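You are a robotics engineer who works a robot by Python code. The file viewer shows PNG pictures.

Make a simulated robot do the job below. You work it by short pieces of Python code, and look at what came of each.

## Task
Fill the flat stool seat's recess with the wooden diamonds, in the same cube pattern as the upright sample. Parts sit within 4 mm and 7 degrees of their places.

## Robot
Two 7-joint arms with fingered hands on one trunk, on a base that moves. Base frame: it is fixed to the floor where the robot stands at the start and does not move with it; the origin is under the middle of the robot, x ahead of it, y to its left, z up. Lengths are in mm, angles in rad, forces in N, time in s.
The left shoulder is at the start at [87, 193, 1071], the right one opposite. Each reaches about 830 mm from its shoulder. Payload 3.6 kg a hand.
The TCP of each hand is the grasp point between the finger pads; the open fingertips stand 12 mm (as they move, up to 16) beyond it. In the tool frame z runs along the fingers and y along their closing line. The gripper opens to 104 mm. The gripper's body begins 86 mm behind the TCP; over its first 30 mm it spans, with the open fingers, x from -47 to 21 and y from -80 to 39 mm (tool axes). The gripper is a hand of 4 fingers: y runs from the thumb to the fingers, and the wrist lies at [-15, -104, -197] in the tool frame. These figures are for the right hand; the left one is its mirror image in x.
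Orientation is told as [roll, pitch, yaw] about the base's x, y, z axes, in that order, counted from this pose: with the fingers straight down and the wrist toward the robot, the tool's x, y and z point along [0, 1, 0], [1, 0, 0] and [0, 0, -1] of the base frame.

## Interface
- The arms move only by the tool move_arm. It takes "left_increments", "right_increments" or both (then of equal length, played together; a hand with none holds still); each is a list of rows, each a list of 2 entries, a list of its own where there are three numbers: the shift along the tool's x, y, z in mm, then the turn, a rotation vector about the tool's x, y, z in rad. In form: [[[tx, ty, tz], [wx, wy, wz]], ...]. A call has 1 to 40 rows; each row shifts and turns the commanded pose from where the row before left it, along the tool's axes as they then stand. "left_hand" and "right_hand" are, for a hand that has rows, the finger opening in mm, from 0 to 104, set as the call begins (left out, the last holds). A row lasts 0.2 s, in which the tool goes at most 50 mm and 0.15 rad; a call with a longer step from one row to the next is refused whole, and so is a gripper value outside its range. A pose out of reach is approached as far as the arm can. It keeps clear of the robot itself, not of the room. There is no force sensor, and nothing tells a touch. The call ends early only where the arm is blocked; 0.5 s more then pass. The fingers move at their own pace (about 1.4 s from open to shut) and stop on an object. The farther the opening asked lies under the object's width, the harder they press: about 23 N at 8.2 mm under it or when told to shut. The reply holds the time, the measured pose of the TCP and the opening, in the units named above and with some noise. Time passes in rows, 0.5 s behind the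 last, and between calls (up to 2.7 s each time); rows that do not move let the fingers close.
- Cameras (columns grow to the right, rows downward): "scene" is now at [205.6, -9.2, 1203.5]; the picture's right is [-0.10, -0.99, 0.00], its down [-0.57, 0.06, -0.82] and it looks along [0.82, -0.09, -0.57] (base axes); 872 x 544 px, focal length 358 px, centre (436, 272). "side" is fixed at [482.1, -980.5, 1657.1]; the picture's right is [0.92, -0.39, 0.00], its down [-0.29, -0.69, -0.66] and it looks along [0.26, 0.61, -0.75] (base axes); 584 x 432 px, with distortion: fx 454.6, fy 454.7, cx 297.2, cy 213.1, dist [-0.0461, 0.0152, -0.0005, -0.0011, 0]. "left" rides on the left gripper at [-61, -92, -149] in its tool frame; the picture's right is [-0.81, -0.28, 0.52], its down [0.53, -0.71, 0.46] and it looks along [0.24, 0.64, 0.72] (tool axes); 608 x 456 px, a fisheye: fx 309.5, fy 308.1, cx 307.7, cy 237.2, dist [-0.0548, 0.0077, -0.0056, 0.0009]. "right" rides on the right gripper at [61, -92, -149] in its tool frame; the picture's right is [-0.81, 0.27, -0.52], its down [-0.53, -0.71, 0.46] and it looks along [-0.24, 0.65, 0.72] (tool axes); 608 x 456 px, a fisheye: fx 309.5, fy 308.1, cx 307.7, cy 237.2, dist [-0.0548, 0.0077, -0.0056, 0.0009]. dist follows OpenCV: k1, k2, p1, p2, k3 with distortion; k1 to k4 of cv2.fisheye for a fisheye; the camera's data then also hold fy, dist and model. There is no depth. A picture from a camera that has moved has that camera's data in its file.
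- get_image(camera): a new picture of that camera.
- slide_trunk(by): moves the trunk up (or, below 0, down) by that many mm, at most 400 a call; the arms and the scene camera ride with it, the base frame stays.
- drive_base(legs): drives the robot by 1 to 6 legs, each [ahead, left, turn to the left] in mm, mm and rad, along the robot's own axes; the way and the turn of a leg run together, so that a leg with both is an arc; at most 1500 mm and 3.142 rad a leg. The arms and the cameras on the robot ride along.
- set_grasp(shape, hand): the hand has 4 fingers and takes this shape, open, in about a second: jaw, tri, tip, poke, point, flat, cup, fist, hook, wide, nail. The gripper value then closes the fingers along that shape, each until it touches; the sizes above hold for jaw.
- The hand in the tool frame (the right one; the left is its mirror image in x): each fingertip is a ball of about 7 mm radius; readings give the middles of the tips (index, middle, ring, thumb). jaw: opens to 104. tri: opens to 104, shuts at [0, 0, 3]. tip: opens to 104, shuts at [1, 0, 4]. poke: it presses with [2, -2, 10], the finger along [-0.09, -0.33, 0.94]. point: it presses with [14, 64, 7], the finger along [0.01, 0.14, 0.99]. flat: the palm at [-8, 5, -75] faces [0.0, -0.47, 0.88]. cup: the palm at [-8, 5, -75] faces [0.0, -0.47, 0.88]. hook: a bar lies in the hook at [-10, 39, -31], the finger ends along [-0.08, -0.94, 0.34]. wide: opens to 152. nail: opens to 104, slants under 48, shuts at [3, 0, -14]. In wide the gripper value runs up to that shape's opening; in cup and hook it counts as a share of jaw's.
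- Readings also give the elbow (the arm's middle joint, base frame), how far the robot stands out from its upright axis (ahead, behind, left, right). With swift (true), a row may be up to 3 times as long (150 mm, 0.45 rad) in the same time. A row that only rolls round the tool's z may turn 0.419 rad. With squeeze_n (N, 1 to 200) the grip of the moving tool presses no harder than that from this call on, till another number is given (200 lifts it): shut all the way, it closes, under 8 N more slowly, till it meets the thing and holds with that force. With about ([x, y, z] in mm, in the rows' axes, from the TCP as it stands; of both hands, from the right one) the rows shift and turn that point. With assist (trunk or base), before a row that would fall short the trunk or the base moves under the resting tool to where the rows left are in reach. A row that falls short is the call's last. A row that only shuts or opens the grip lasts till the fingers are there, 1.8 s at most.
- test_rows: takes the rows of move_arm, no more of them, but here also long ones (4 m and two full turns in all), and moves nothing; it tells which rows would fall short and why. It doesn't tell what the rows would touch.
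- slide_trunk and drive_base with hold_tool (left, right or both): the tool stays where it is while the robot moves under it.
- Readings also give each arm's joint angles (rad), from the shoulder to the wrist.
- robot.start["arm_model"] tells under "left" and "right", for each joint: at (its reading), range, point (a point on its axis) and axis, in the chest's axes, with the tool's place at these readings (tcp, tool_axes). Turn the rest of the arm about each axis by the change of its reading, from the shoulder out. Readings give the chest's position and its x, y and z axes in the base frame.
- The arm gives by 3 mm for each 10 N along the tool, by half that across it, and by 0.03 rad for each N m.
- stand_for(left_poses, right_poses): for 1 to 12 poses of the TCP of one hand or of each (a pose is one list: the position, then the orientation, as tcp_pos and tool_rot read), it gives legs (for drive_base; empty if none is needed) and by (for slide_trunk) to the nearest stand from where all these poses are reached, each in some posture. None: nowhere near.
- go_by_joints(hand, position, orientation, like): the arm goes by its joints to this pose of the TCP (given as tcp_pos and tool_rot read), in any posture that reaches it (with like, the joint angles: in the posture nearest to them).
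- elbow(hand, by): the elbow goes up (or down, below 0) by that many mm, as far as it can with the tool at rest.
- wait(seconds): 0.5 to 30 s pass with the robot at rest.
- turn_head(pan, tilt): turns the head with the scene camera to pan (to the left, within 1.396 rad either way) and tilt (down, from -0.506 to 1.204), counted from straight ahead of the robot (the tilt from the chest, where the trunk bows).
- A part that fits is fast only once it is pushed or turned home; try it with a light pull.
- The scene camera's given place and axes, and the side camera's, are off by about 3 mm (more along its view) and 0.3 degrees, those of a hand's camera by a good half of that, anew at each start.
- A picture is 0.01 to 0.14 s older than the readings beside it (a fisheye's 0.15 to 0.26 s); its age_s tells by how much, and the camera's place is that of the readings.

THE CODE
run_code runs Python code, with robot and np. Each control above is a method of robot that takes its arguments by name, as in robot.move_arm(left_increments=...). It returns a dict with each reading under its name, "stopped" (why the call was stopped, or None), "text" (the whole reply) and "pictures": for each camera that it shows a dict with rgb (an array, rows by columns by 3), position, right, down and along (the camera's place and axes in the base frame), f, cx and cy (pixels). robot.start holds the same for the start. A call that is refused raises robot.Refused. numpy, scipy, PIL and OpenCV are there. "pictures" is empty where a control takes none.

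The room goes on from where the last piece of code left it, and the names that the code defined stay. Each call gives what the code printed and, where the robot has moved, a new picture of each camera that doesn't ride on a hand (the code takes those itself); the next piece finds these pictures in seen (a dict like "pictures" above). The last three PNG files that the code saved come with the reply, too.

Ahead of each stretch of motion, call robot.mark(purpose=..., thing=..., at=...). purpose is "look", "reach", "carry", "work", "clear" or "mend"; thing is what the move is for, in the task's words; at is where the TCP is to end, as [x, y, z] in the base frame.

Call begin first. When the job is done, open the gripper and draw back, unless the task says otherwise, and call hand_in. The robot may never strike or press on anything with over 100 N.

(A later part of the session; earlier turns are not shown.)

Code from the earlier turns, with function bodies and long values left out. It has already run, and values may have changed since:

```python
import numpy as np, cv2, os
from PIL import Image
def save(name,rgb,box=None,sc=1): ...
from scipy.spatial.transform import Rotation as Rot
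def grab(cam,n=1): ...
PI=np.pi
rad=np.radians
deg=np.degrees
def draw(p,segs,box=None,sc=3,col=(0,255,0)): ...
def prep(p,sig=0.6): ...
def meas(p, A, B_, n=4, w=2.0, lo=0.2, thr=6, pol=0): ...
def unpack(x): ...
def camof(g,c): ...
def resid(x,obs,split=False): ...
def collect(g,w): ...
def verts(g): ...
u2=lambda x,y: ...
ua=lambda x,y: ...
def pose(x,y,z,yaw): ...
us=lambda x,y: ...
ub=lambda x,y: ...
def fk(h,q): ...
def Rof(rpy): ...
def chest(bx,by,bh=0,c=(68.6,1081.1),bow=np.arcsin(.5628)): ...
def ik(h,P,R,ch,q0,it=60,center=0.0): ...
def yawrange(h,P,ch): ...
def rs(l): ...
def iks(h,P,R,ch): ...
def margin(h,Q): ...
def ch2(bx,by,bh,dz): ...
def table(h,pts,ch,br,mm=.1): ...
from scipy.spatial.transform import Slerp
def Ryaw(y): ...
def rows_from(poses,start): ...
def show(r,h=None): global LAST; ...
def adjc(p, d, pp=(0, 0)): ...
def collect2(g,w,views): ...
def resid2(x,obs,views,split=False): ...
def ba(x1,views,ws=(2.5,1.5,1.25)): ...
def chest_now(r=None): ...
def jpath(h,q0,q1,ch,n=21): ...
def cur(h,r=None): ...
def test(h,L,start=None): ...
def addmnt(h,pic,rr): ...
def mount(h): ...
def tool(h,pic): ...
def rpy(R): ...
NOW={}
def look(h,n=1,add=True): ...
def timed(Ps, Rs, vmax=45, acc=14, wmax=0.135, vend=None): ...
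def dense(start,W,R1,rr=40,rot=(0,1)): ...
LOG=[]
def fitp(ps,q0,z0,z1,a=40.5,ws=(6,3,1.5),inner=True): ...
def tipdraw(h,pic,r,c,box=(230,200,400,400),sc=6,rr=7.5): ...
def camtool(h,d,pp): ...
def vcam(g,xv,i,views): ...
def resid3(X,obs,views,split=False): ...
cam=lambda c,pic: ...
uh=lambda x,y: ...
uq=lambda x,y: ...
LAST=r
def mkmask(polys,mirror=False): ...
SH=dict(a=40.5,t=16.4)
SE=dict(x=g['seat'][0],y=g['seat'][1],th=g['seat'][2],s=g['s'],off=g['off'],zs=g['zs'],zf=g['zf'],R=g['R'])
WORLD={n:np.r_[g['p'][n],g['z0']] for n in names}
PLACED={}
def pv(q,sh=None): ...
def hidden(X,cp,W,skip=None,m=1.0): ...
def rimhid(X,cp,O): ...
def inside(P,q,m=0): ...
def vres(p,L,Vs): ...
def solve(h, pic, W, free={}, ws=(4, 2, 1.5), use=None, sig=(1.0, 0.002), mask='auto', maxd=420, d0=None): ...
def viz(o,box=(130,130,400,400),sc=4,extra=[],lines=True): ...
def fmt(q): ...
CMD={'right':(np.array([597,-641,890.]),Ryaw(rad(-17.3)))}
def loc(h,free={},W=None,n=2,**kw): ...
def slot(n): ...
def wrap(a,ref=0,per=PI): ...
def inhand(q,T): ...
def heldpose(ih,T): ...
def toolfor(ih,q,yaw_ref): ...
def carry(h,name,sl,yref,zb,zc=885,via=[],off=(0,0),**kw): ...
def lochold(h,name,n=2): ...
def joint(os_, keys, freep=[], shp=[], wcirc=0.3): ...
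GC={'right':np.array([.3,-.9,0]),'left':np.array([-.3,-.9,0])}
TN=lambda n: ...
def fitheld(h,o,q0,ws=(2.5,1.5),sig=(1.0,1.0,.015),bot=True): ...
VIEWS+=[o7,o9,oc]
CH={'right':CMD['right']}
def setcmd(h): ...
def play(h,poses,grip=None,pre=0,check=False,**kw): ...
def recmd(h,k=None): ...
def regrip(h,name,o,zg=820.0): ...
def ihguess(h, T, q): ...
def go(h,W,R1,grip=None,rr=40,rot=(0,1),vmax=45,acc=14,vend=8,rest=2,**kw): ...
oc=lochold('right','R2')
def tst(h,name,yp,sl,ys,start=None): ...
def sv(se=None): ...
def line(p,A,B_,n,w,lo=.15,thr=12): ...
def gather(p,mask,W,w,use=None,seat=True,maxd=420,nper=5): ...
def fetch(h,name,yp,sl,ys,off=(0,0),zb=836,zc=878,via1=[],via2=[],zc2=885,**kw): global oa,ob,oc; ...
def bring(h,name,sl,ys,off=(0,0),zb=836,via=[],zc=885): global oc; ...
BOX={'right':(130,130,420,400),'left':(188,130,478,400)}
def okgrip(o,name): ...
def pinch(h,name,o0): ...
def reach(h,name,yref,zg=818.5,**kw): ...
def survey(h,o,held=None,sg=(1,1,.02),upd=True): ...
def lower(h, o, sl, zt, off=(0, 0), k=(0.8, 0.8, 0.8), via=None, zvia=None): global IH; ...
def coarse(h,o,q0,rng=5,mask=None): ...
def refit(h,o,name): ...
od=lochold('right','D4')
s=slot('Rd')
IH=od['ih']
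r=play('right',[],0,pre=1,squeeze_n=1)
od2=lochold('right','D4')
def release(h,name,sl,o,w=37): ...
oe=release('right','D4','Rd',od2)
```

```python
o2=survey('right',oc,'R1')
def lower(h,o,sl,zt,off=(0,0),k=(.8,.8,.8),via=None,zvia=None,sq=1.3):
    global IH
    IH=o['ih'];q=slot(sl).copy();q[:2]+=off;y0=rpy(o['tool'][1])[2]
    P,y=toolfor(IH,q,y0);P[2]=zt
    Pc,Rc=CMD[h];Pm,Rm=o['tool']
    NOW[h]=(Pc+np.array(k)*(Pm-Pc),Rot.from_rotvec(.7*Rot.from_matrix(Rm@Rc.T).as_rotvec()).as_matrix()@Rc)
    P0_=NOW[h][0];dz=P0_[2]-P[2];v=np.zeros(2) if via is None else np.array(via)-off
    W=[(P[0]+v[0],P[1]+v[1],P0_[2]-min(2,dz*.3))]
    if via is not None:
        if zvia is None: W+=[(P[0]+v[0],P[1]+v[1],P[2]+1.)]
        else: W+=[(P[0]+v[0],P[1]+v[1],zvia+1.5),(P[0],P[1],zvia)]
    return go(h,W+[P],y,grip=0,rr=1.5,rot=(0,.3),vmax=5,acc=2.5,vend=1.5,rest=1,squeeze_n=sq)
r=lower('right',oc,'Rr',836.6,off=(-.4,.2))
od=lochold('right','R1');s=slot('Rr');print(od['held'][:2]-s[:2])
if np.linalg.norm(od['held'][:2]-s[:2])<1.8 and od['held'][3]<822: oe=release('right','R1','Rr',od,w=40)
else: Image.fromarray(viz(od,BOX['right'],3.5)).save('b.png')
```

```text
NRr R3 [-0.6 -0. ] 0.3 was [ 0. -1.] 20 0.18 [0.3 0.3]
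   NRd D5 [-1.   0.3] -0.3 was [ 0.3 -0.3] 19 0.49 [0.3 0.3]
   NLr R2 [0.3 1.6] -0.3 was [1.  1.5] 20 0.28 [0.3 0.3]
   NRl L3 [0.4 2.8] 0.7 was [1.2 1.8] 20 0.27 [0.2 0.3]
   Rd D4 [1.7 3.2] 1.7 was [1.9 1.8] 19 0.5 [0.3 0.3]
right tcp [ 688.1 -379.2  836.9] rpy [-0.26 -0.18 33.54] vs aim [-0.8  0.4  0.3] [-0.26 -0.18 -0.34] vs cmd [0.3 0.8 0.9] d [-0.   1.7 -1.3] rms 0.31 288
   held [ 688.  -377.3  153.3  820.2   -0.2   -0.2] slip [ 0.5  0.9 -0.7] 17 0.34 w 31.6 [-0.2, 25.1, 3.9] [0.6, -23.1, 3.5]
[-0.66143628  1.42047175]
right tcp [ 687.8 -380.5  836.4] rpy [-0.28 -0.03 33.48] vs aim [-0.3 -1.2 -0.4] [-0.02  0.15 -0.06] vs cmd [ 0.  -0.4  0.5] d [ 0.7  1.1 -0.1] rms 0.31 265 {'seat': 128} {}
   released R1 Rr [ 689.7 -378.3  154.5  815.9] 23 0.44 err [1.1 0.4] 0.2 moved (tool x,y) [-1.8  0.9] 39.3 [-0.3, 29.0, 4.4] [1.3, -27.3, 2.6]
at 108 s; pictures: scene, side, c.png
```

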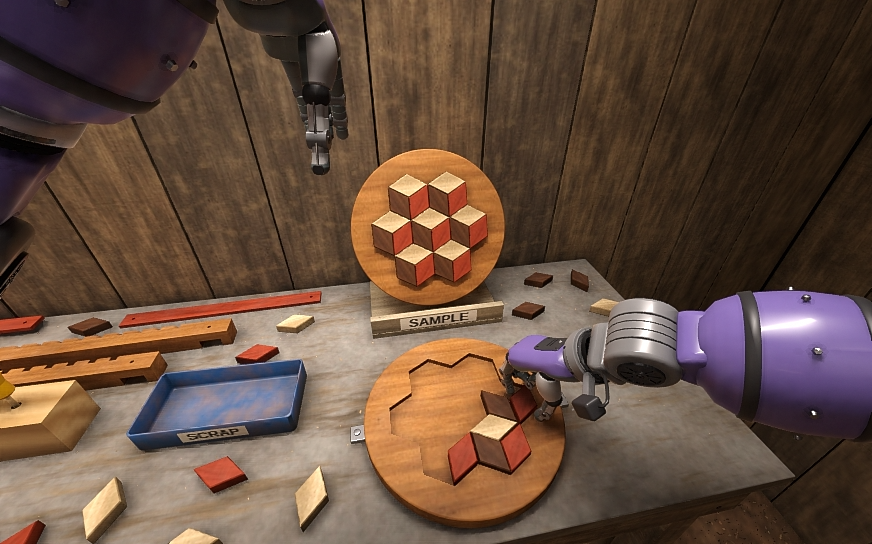

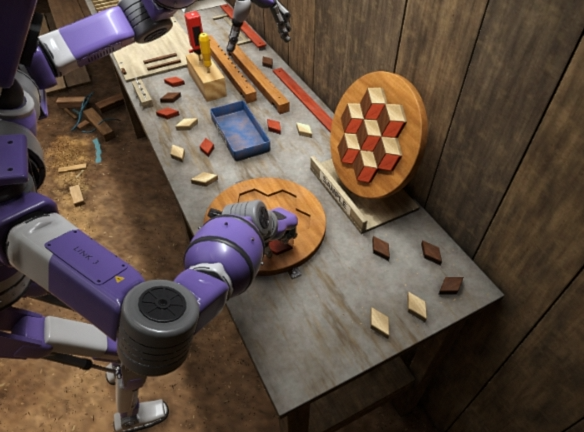

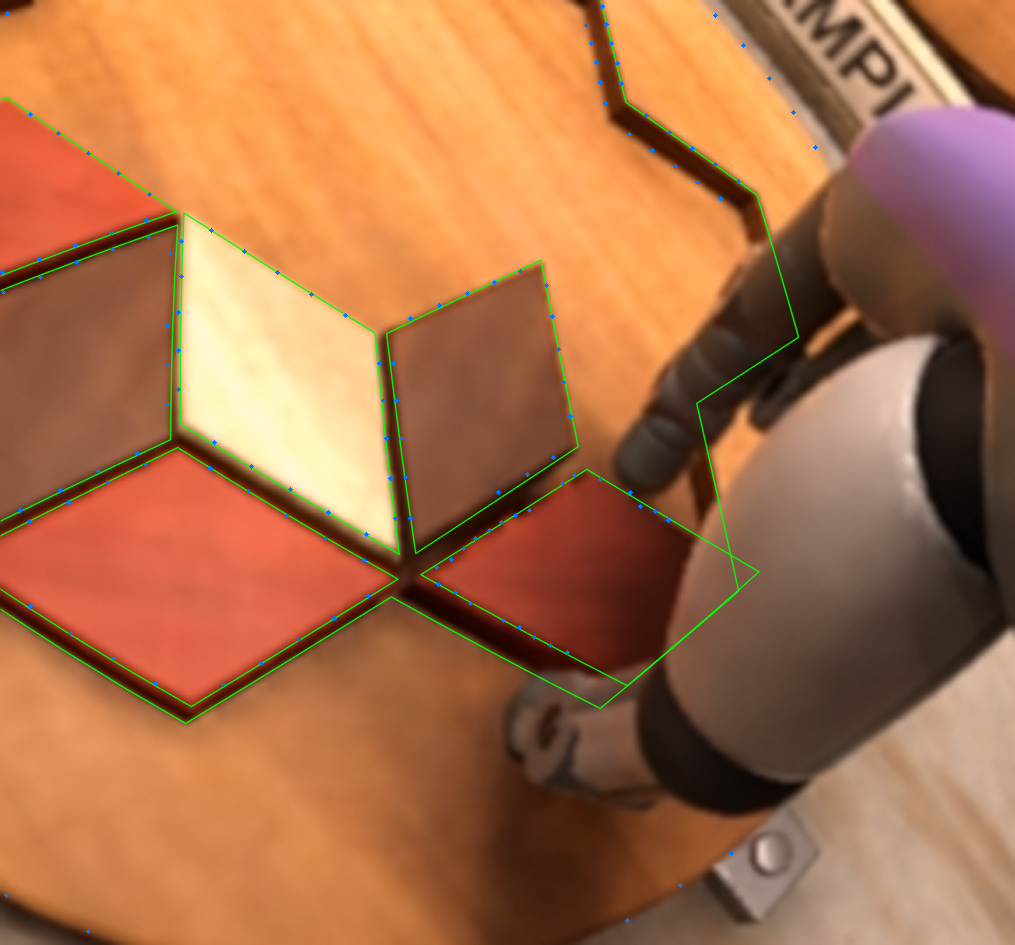

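```python
def play2(M,check=True,**kw):
    global LAST
    rows={h:rows_from(m[0],NOW[h]) for h,m in M.items()};n=max(len(r) for r in rows.values());a={}
    for h in rows:rows[h]+=[[[0,0,0],[0,0,0]]]*(n-len(rows[h]));a[h+'_increments']=rows[h]
    if check:
        t=robot.test_rows(**a)['text'].split('\n')[0]
        if 'every row' not in t: raise RuntimeError(t)
    for h,m in M.items():
        if m[1] is not None:a[h+'_hand']=m[1]
    r=robot.move_arm(**a,**kw);LAST=r;LOG.append(r)
    for h in rows:
        P,R=CH[h]
        for aa,b in rows[h]:P=P+R@np.array(aa);R=R@Rot.from_rotvec(b).as_matrix()
        CH[h]=(P,R);setcmd(h);NOW[h]=M[h][0][-1]
    if r['stopped']: print(r['text']);raise RuntimeError(r['stopped'])
    return r
def plan_reach(h,name,yref,zc=878,via=[],zg=818.5,vmax=45):
    q=WORLD[name];c=[wrap(q[2]+s*PI/3,rad(yref)) for s in(1,-1)];y=min(c,key=lambda a:abs(a-rad(yref)))
    P=np.r_[q[:2],zg]-Ryaw(y)@GC[h];NOW[h]=CMD[h];P0_=NOW[h][0]
    W=([(P0_[0],P0_[1],zc)] if P0_[2]<zc-5 else [])+list(via)+[(P[0],P[1],zc),P]
    Lt=np.linalg.norm(np.diff(np.array([P0_]+W),axis=0),axis=1).sum()
    ps=timed(*dense(NOW[h],W,y,45,(18/Lt,1-30/Lt)),vmax=vmax,vend=5);return ps+[ps[-1]]*2
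_solve=solve
def solve(h,pic,W,free={},**kw):
    fr=dict(free);use=kw.get('use')
    for n in PLACED:
        if n in W and n not in fr and(use is None or n in use):fr[n]=(.8,.8,.015)
    o=_solve(h,pic,W,fr,**kw)
    o['cnt']={k:v for k,v in o['cnt'].items() if k in free or k=='seat'};o['prms']={k:v for k,v in o['prms'].items() if k in free}
    return o
GC['right']=np.array([-.6,-.6,0])*0+np.array([.3,-.6,0])
NOW['right']=oe['tool'];recmd('right')
robot.mark(purpose='reach',thing='red wooden diamond',at=[639,46,836])
r=robot.set_grasp(shape='tip',hand='left');LAST=r;print(r['left_fingertips'],r['left_tcp_pos'],r['left_tool_rot'],r['left_joint angles'])
CH['left']=(np.array([751.8,-147.3,1199.4]),Rof([0,.001,-.003]));setcmd('left');NOW['left']=CMD['left']
pl=plan_reach('left','R4',20,zc=900,zg=836);pr=plan_reach('right','D3',-27,zc=880);print(len(pl),len(pr))
r=play2({'left':(pl,46),'right':(pr,46)});show(r)
oR=loc('right',{'D3':(3,3,.08)},ws=(5,2.5,1.5));print(inhand(oR['W']['D3'],oR['tool'])[0]);recmd('right')
oL=loc('left',{'R4':(3,3,.08)},ws=(6,3,1.5),sig=(1.5,.003),n=3);print(fmt(oL['W']['R4']),fmt(WORLD['R4']))
Image.fromarray(viz(oR,BOX['right'],3)).save('a.png')
Image.fromarray(viz(oL,(100,0,608,420),3)).save('b.png')
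Image.fromarray(tipdraw('left',oL['pic'],r,cam('left',oL['pic']),(250,220,380,380),7,rr=6.5)).save('c.png')
```

```text
[[-1.0, 58.1, 3.2], [8.9, -4.0, -46.2], [25.4, -7.8, -51.2], [0.0, -58.9, 1.7]] [751.5, -147.0, 1199.6] [0.0, 0.001, -0.001] [2.101, 0.298, -0.833, 1.553, 0.92, -2.005, 0.885]
18 17
{'stopped': None, 'time_s': 112.7, 'robot x, y, heading': [190.6, -202.8, 0.0], 'chest position': [239.9, -202.0, 1176.7], 'left_tcp_pos': [641.0, 47.2, 837.0], 'left_tool_rot': [-0.001, 0.001, 0.351], 'left_width': 46.0, 'left_fingertips': [[0.0, 29.5, 3.1], [8.5, -4.3, -46.7], [25.1, -6.6, -55.2], [0.5, -31.4, 3.1]], 'left_joint angles': [1.395, 1.157, -1.318, 2.243, 0.492, -1.389, 1.532], 'left_elbow': [380.0, 263.2, 1082.2], 'right_tcp_pos': [914.0, -464.2, 818.7], 'right_tool_rot': [-0.002, -0.006, -0.47], 'right_width': 47.7, 'right_fingertips': [[0.4, 29.8, 2.7], [-8.5, -4.0, -47.8], [-25.4, -7.3, -55.9], [-0.7, -31.2, 3.7]], 'right_joint angles': [1.817, 0.421, -1.63, 0.757, 0.939, -0.913, 1.093], 'right_elbow': [544.0, -495.2, 1095.5]}
right tcp [ 914.9 -464.3  818.6] rpy [ -0.06  -0.2  -26.88] vs aim [-0.9 -0.9  0.1] [-0.06 -0.2  -0.05] vs cmd [-0.9 -0.9  0.1] d [-1.3 -0.3 -0.9] rms 0.23 50 {'D3': 11, 'seat': 1} {'D3': 0.17}
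[1.2656512  0.06690049 1.6208082 ]
left tcp [642.   48.9 835. ] rpy [-0.06  0.12 20.08] vs aim [ 1.8  0.9 -1. ] [-0.06  0.12 -0.23] vs cmd [ 1.8  0.9 -1. ] d [ 0.8  1.7 -0.3] rms 0.3 183 {'R4': 19, 'seat': 15} {'R4': 0.13}
[640.   46.8  79.2 800.6] [639.5  47.5  80.3 800.6]
at 113 s; pictures: scene, side, a.png, b.png, c.png
```

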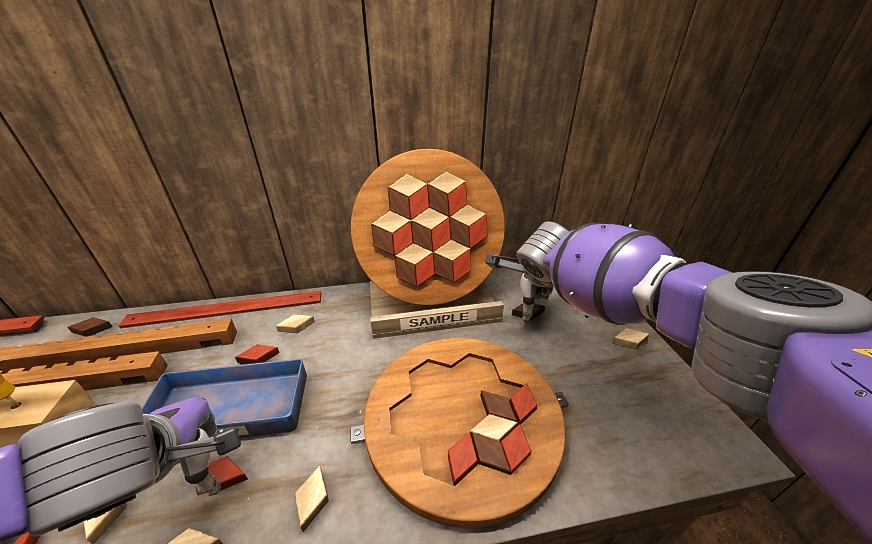

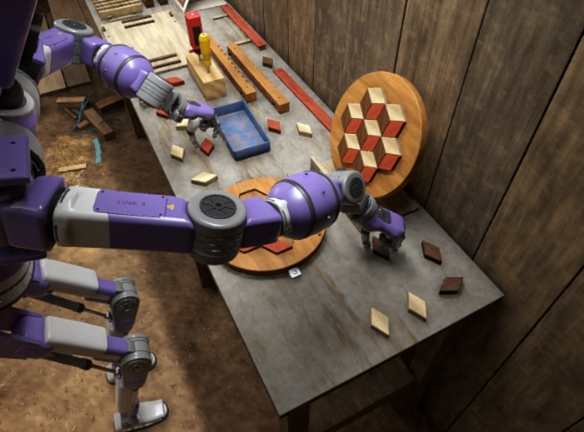

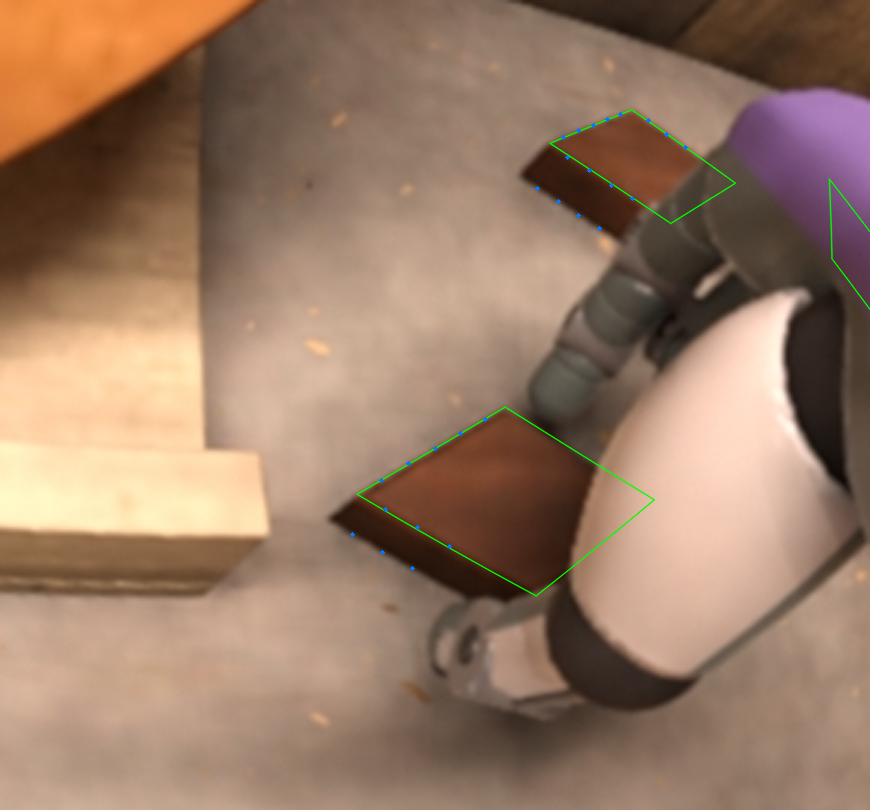

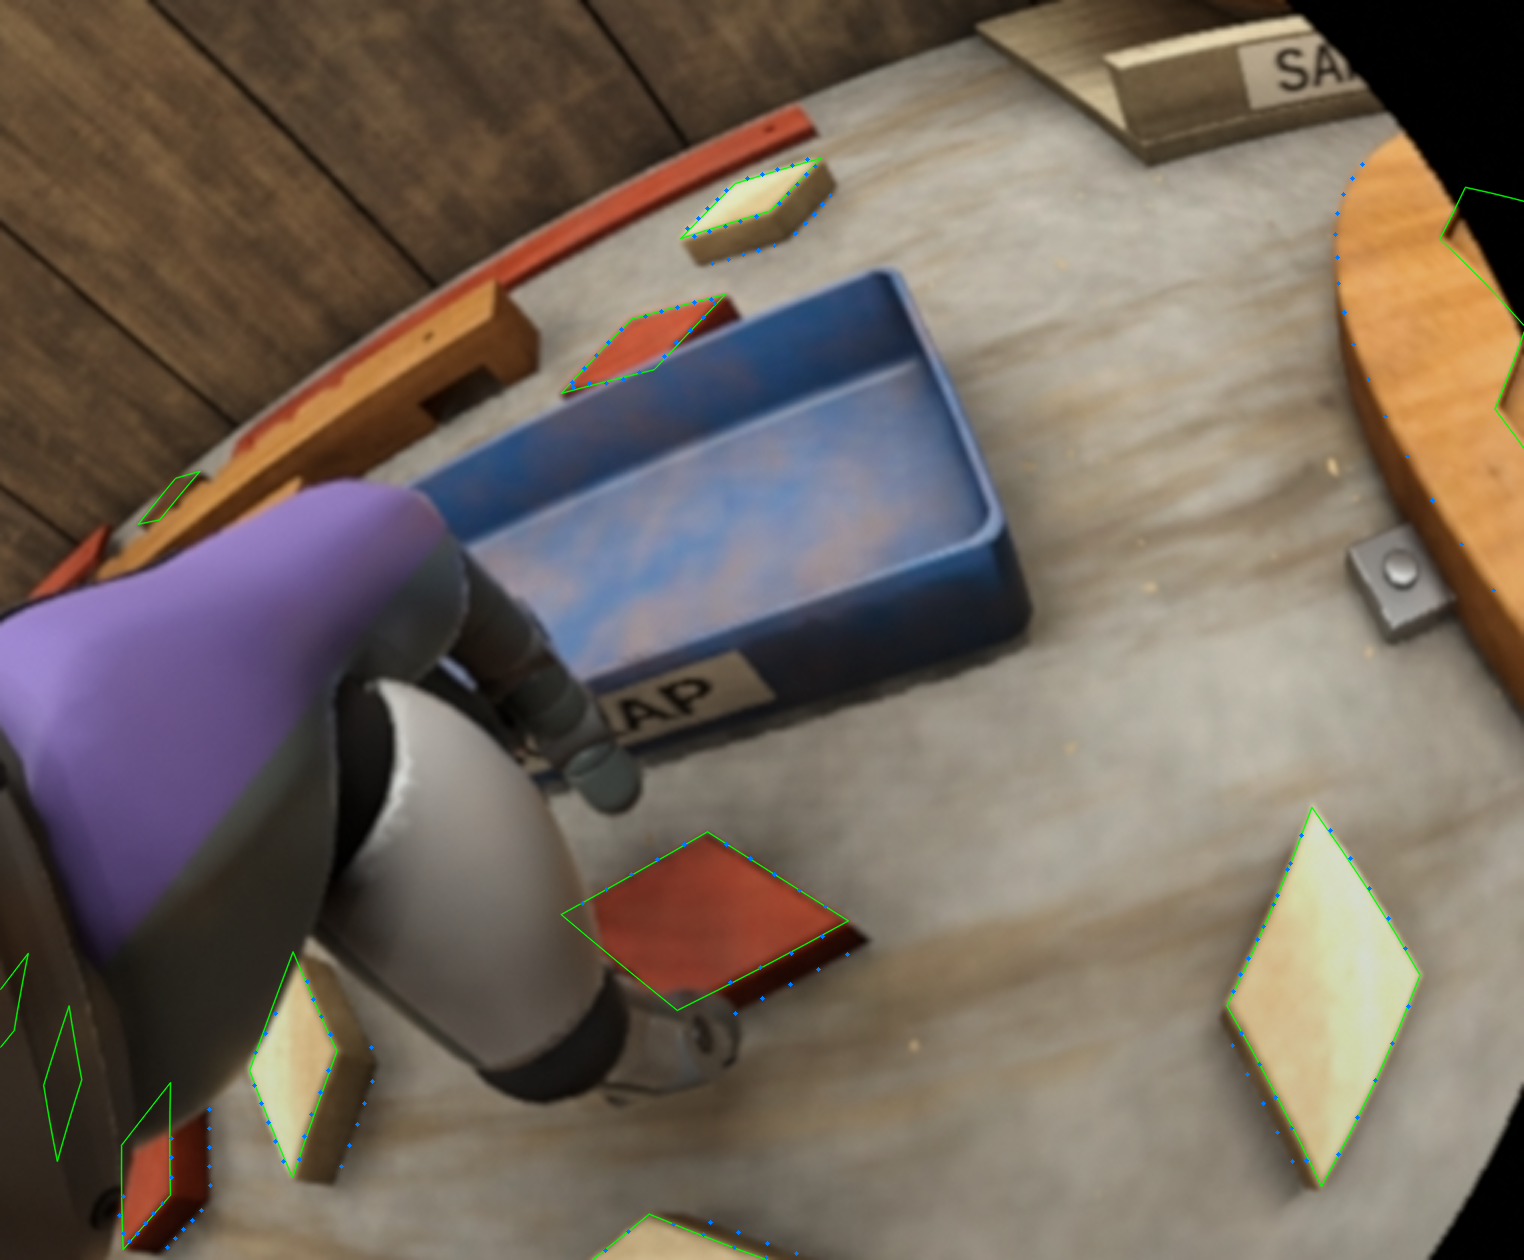

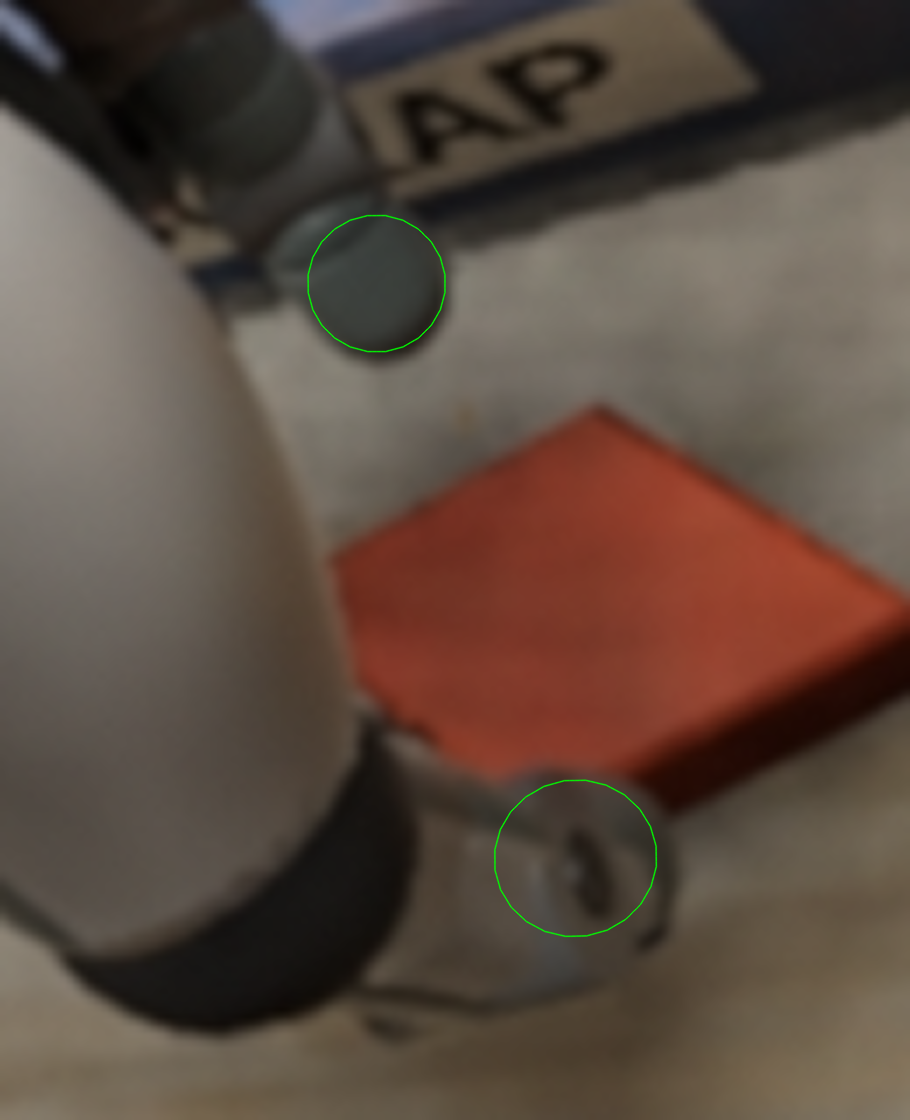

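```python
def heldpose(ih,T):
    P=T[0]+T[1]@ih[0];Rp=T[1]@ih[1];z=Rp[:,2];k=np.cross([0,0,1],z);rv=k/max(np.linalg.norm(k),1e-9)*np.arccos(min(1,z[2]))
    Rz=Rot.from_rotvec(-rv).as_matrix()@Rp
    return np.r_[P[:2],np.arctan2(Rz[1,0],Rz[0,0]),P[2]-SH['t'],rv[:2]]
def headview(upd=True,box=(375,335,555,505),mask=None,name='a.png',sc=7):
    ps=grab('scene',3);o=_solve('scene',ps,WORLD,{n:(1.5,1.5,.03) for n in PLACED},maxd=700,ws=(2,1.5,1.25),mask=mask,use=list(PLACED))
    for n in PLACED:
        q=o['W'][n];s=slot(PLACED[n]);print('  ',PLACED[n],np.round(q[:2]-s[:2],1),round(deg(wrap(q[2]-s[2])),1),'was',np.round(WORLD[n][:2]-s[:2],1),o['cnt'][n],o['prms'][n])
        if upd and o['cnt'][n]>=10:WORLD[n][:3]=(WORLD[n][:3]+q[:3])/2
    Image.fromarray(draw(o['c'],[],box,sc)).save(name);return o
headview(False)
for n in('L4','L6','R4'):pass
WORLD['R4']=oL['W']['R4'];recmd('left');NOW['left']=oL['tool']
GC['left']=np.array([0,-.8,0])
q=WORLD['R4'];y=q[2]-PI/3;P=np.r_[q[:2],818.2]-Ryaw(y)@GC['left']
robot.mark(purpose='reach',thing='red wooden diamond',at=[round(float(v),1) for v in P])
r=go('left',[P],y,vmax=8,acc=5,vend=3,rest=1)
oa=loc('left',{'R4':(3,3,.08)});print(inhand(oa['W']['R4'],oa['tool'])[0])
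if okgrip(oa,'R4'):
    WORLD['R4']=oa['W']['R4'];ob=pinch('left','R4',oa)
    Image.fromarray(viz(ob,(230,220,390,380),5)).save('c.png')
    if ob['ok']: bring('left','R4','H0r',-86,off=(3.2,6.3),zc=890)
```

```text
NRr [ 0.1 -0.8] -0.1 was [-0.6 -0. ] 20 0.09
   NRd [ 0.4 -0.3] -1.2 was [-1.   0.3] 15 0.29
   NLr [0.9 1.2] -0.2 was [0.3 1.6] 25 0.15
   NRl [0.4 2.6] 0.5 was [0.4 2.8] 20 0.09
   Rd [1.8 3.3] 1.3 was [1.7 3.2] 24 0.27
   Rr [ 1.5 -0.5] 0.6 was [1.1 0.4] 20 0.4
left tcp [639.6  47.8 820.2] rpy [-0.03  0.09 19.55] vs aim [-1.1  0.7  2. ] [-0.03  0.09  0.34] vs cmd [-0.9  0.9  1.8] d [-0.   2.1  0.9] rms 0.35 154 {'R4': 15, 'seat': 14} {'R4': 0.25}
[-0.96847198  0.18826202  3.18360687]
at 114 s; pictures: scene, side, a.png
```

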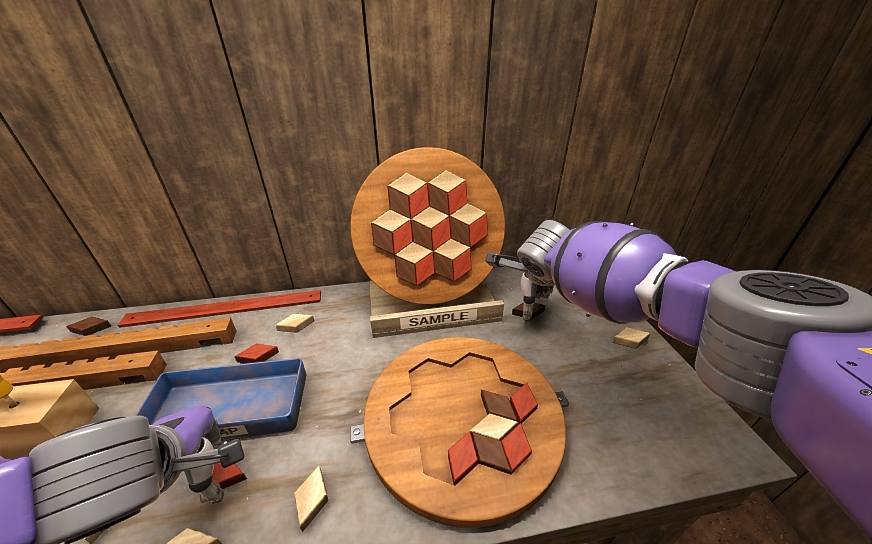

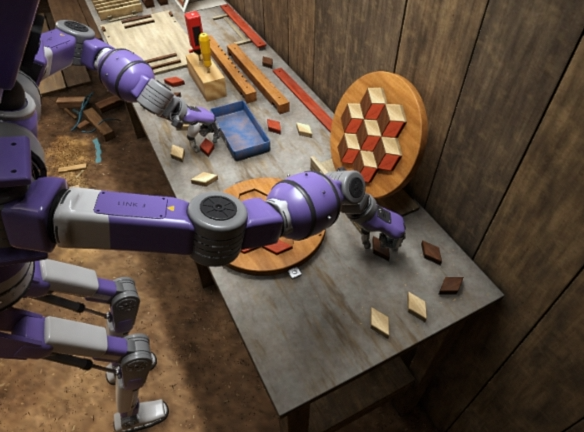

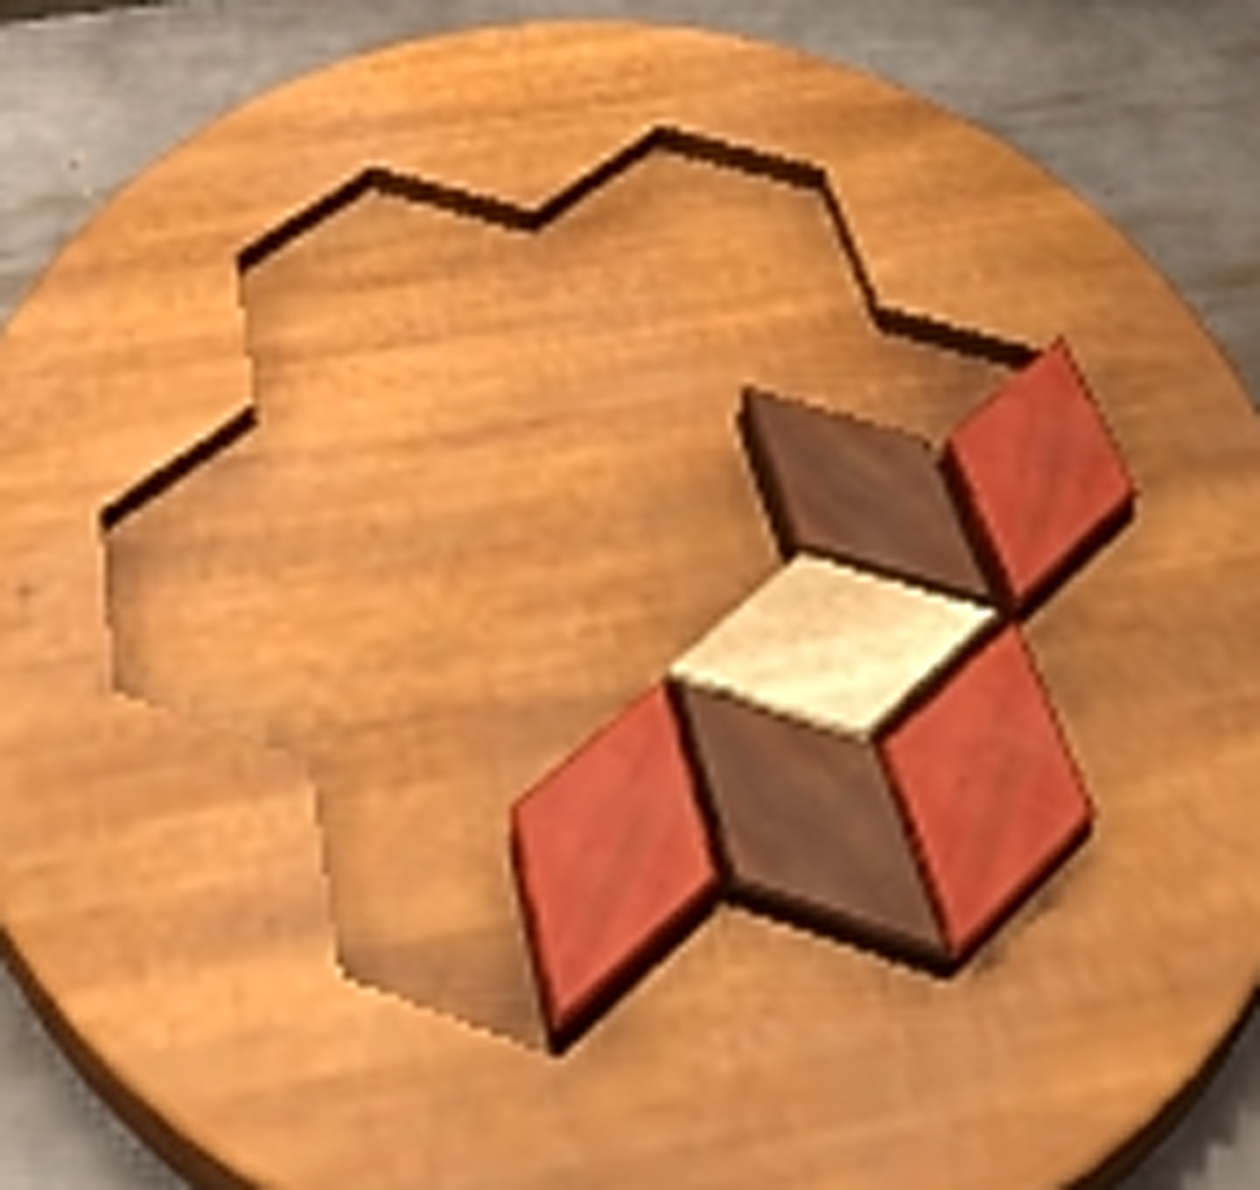

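```python
def sink(h,name,o,zi=1.2):
    ih=inhand(o['W'][name],o['tool'])[0];NOW[h]=o['tool'];d=o['tool'][1]@np.array([ih[0]*.6,0,ih[2]-zi])
    r=play(h,[(NOW[h][0]+d,NOW[h][1])]*2);o=dict(o);o['tool']=NOW[h];return o
oa2=sink('left','R4',oa)
WORLD['R4']=oa['W']['R4'];ob=pinch('left','R4',oa2)
Image.fromarray(viz(ob,(230,220,390,380),5)).save('c.png')
if ob['ok']: bring('left','R4','H0r',-86,off=(3.2,6.3),zc=890)
```

```text
left tcp [639.9  46.5 817.9] rpy [-0.06  0.11 19.58] vs aim [ 0.  -0.7 -0.3] [-0.02  0.02  0.03] vs cmd [-0.9  0.2  1.5] d [1.7 1.2 0.9] rms 0.34 137 {'seat': 14} {}
   pinched 32.4 [639.   46.6  79.3 800.6] [638.5  46.7  80.1 800.6] 35 0.35 in tool [ 0.6 -1.2  0.9] [-0.2, 24.2, 3.8] [0.7, -23.8, 2.4]
   elbow [547.3, 54.4, 1064.8] [1.712, 0.297, -1.44, 1.456, 1.492, -0.96, -0.443]
left tcp [ 684.5 -301.   851.9] rpy [  0.2    0.18 -85.98] vs aim [-1.3  0.  -1.4] [0.2  0.18 0.25] vs cmd [-1.3  0.  -1.4] d [-0.4  1.3 -0.4] rms 0.31 212
   held [ 684.6 -299.4  -26.1  834.6    0.1   -0.3] slip [-0.5  0.4 -0.6] 27 0.19 w 32.4 [-0.2, 24.2, 3.8] [0.7, -23.8, 2.4]
   hover err [1.4 6.7] -0.4
at 121 s; pictures: scene, side, c.png, b.png
```

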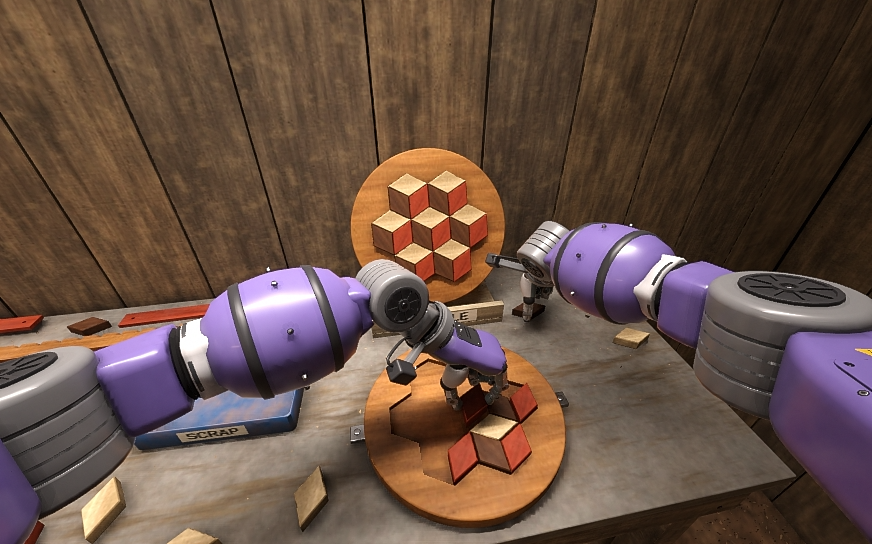

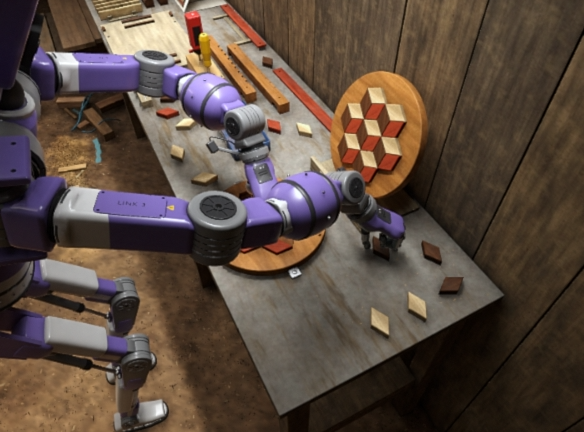

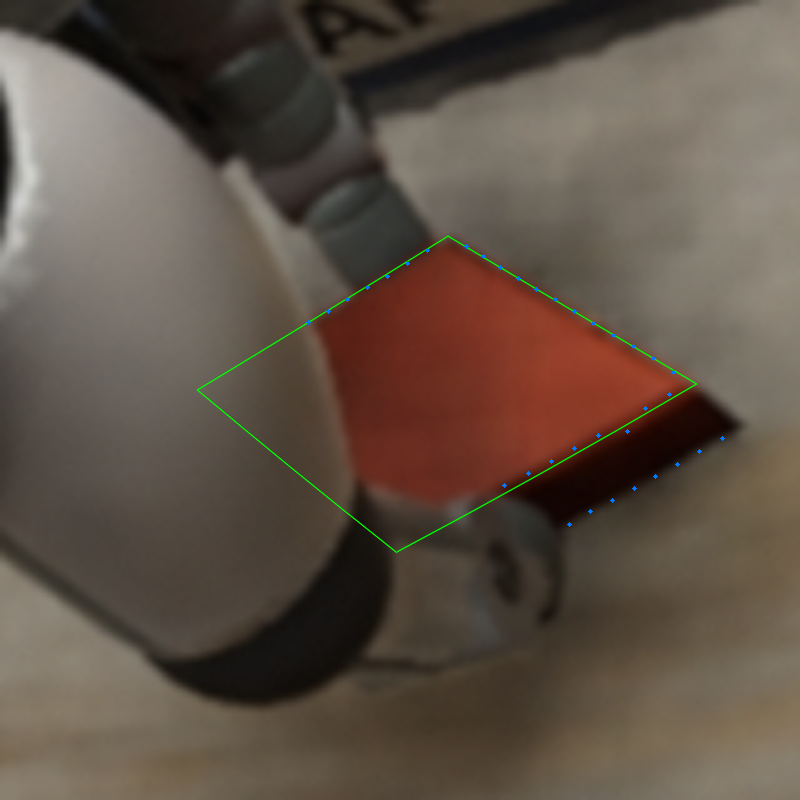

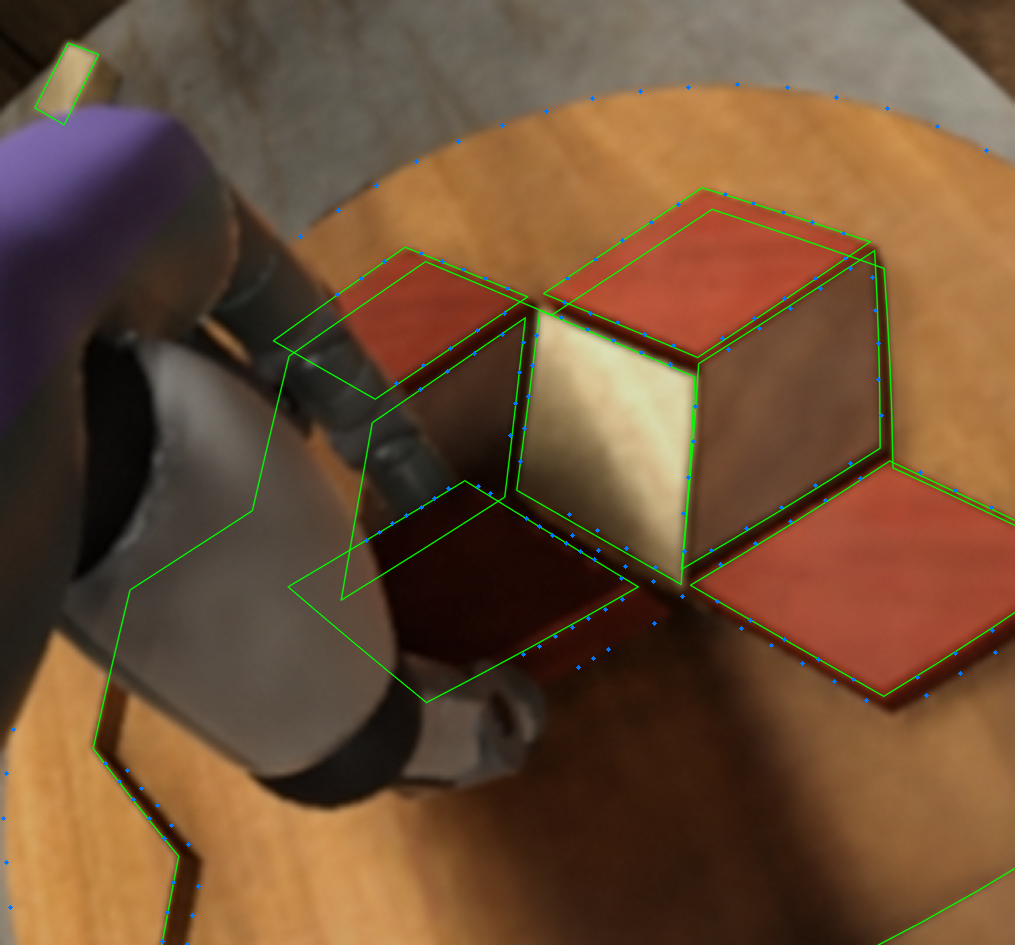

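```python
FING={'index':(np.array([0,23.2,3.9]),7.3),'thumb':(np.array([0,-24.5,3.3]),8.7)}
ZT=SE['zf']+SH['t']
def tipped(ih,sl,off,yref,low,dz=.3,clear=1.0,alpha=None):
    q=slot(sl).copy();q[:2]+=off;q[3]+=dz;P,y=toolfor(ih,q,yref);R=Ryaw(y)
    an=min([wrap(q[2]+s*PI/3,y) for s in(1,-1)],key=lambda a:abs(a-y));n=np.array([np.cos(an),np.sin(an),0])*(1 if low=='index' else -1)
    Q=np.r_[q[:2],q[3]]+n*SH['a']*.433;k=np.cross([0,0,1],n);c,rr=FING['thumb' if low=='index' else 'index']
    for a in rad(np.arange(0,25,.25)) if alpha is None else [alpha]:
        Ra=Rot.from_rotvec(k*a).as_matrix();Pt=Q+Ra@(P-Q);Rt=Ra@R
        if (Pt+Rt@c)[2]-rr>=ZT+clear:break
    cl,rl=FING[low]
    return Pt,Rt,a,(Pt+Rt@cl)[2]-rl
def chain(keys,n=40):
    Ps=[];Rs=[]
    for (P0_,R0_),(P1_,R1_) in zip(keys[:-1],keys[1:]):
        t=np.linspace(0,1,n,endpoint=False);Ps.append(P0_+np.outer(t,P1_-P0_));Rs.append(Slerp([0,1],Rot.from_matrix([R0_,R1_]))(t).as_matrix())
    Ps.append([keys[-1][0]]);Rs.append([keys[-1][1]]);return np.concatenate(Ps),Rot.from_matrix(np.concatenate(Rs))
def blend(h,o,k=.8):
    Pc,Rc=CMD[h];Pm,Rm=o['tool']
    NOW[h]=(Pc+k*(Pm-Pc),Rot.from_rotvec(.7*Rot.from_matrix(Rm@Rc.T).as_rotvec()).as_matrix()@Rc)
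def lay(h,o,sl,low,via,push,off,dz=.3,alpha=None,sq=1.5):
    global IH
    IH=o['ih'];y0=rpy(o['tool'][1])[2];blend(h,o);zt=ZT+1+(12 if low=='index' else 11.2)
    def lev(f,z):
        q=slot(sl).copy();q[:2]+=f;P,y=toolfor(IH,q,y0);P[2]=z;return P,Ryaw(y)
    Pt,Rt,a,zl=tipped(IH,sl,off,y0,low,dz,alpha=alpha);print('   tilt',round(deg(a),1),'low finger at',round(zl,1))
    k1=[NOW[h],lev(via,NOW[h][0][2]-1.5),lev(via,zt+1.5),lev((np.array(via)+push)/2,zt+.3),lev(push,zt)]
    ps=timed(*chain(k1),vmax=5,acc=3,vend=2)
    ps+=timed(*chain([k1[-1],(Pt,Rt)]),vmax=4,acc=1.6,wmax=.085,vend=1.)
    return play(h,ps+[ps[-1]]*2,0,check=True,squeeze_n=sq)
r=lay('left',oc,'H0r','thumb',via=(2,5.8),push=(-.9,-1.8),off=(-.3,-.6));print(r['time_s'])
od=lochold('left','R4')
def lowedge(o):
    V=pv(o['held'])[4:];i=np.argsort(V[:,2]);return np.round(V[i,2]-SE['zf'],1)
print(lowedge(od))
Image.fromarray(viz(od,BOX['left'],3.5)).save('b.png')
save('a.png',grab('scene',2)['rgb'],(420,360,560,480),8)
```

```text
tilt 16.0 low finger at 819.5
123.7
left tcp [ 683.  -303.4  838.4] rpy [ -0.07 -15.77 -85.82] vs aim [ 0.6 -0.6  0.2] [-0.04  0.23 -0.23] vs cmd [-0.2 -0.6 -0.4] d [-0.6 -0.9  0.1] rms 0.35 188
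   held [ 682.3 -301.5  -25.6  820.6  -15.8   -1.1] slip [-0.8  0.7  0.3] 18 0.22 w 32.2 [-0.2, 24.2, 3.8] [-0.8, -25.3, 3.1]
[ 0.5  0.6 10.1 10.1]
at 124 s; pictures: scene, side, b.png, a.png
```

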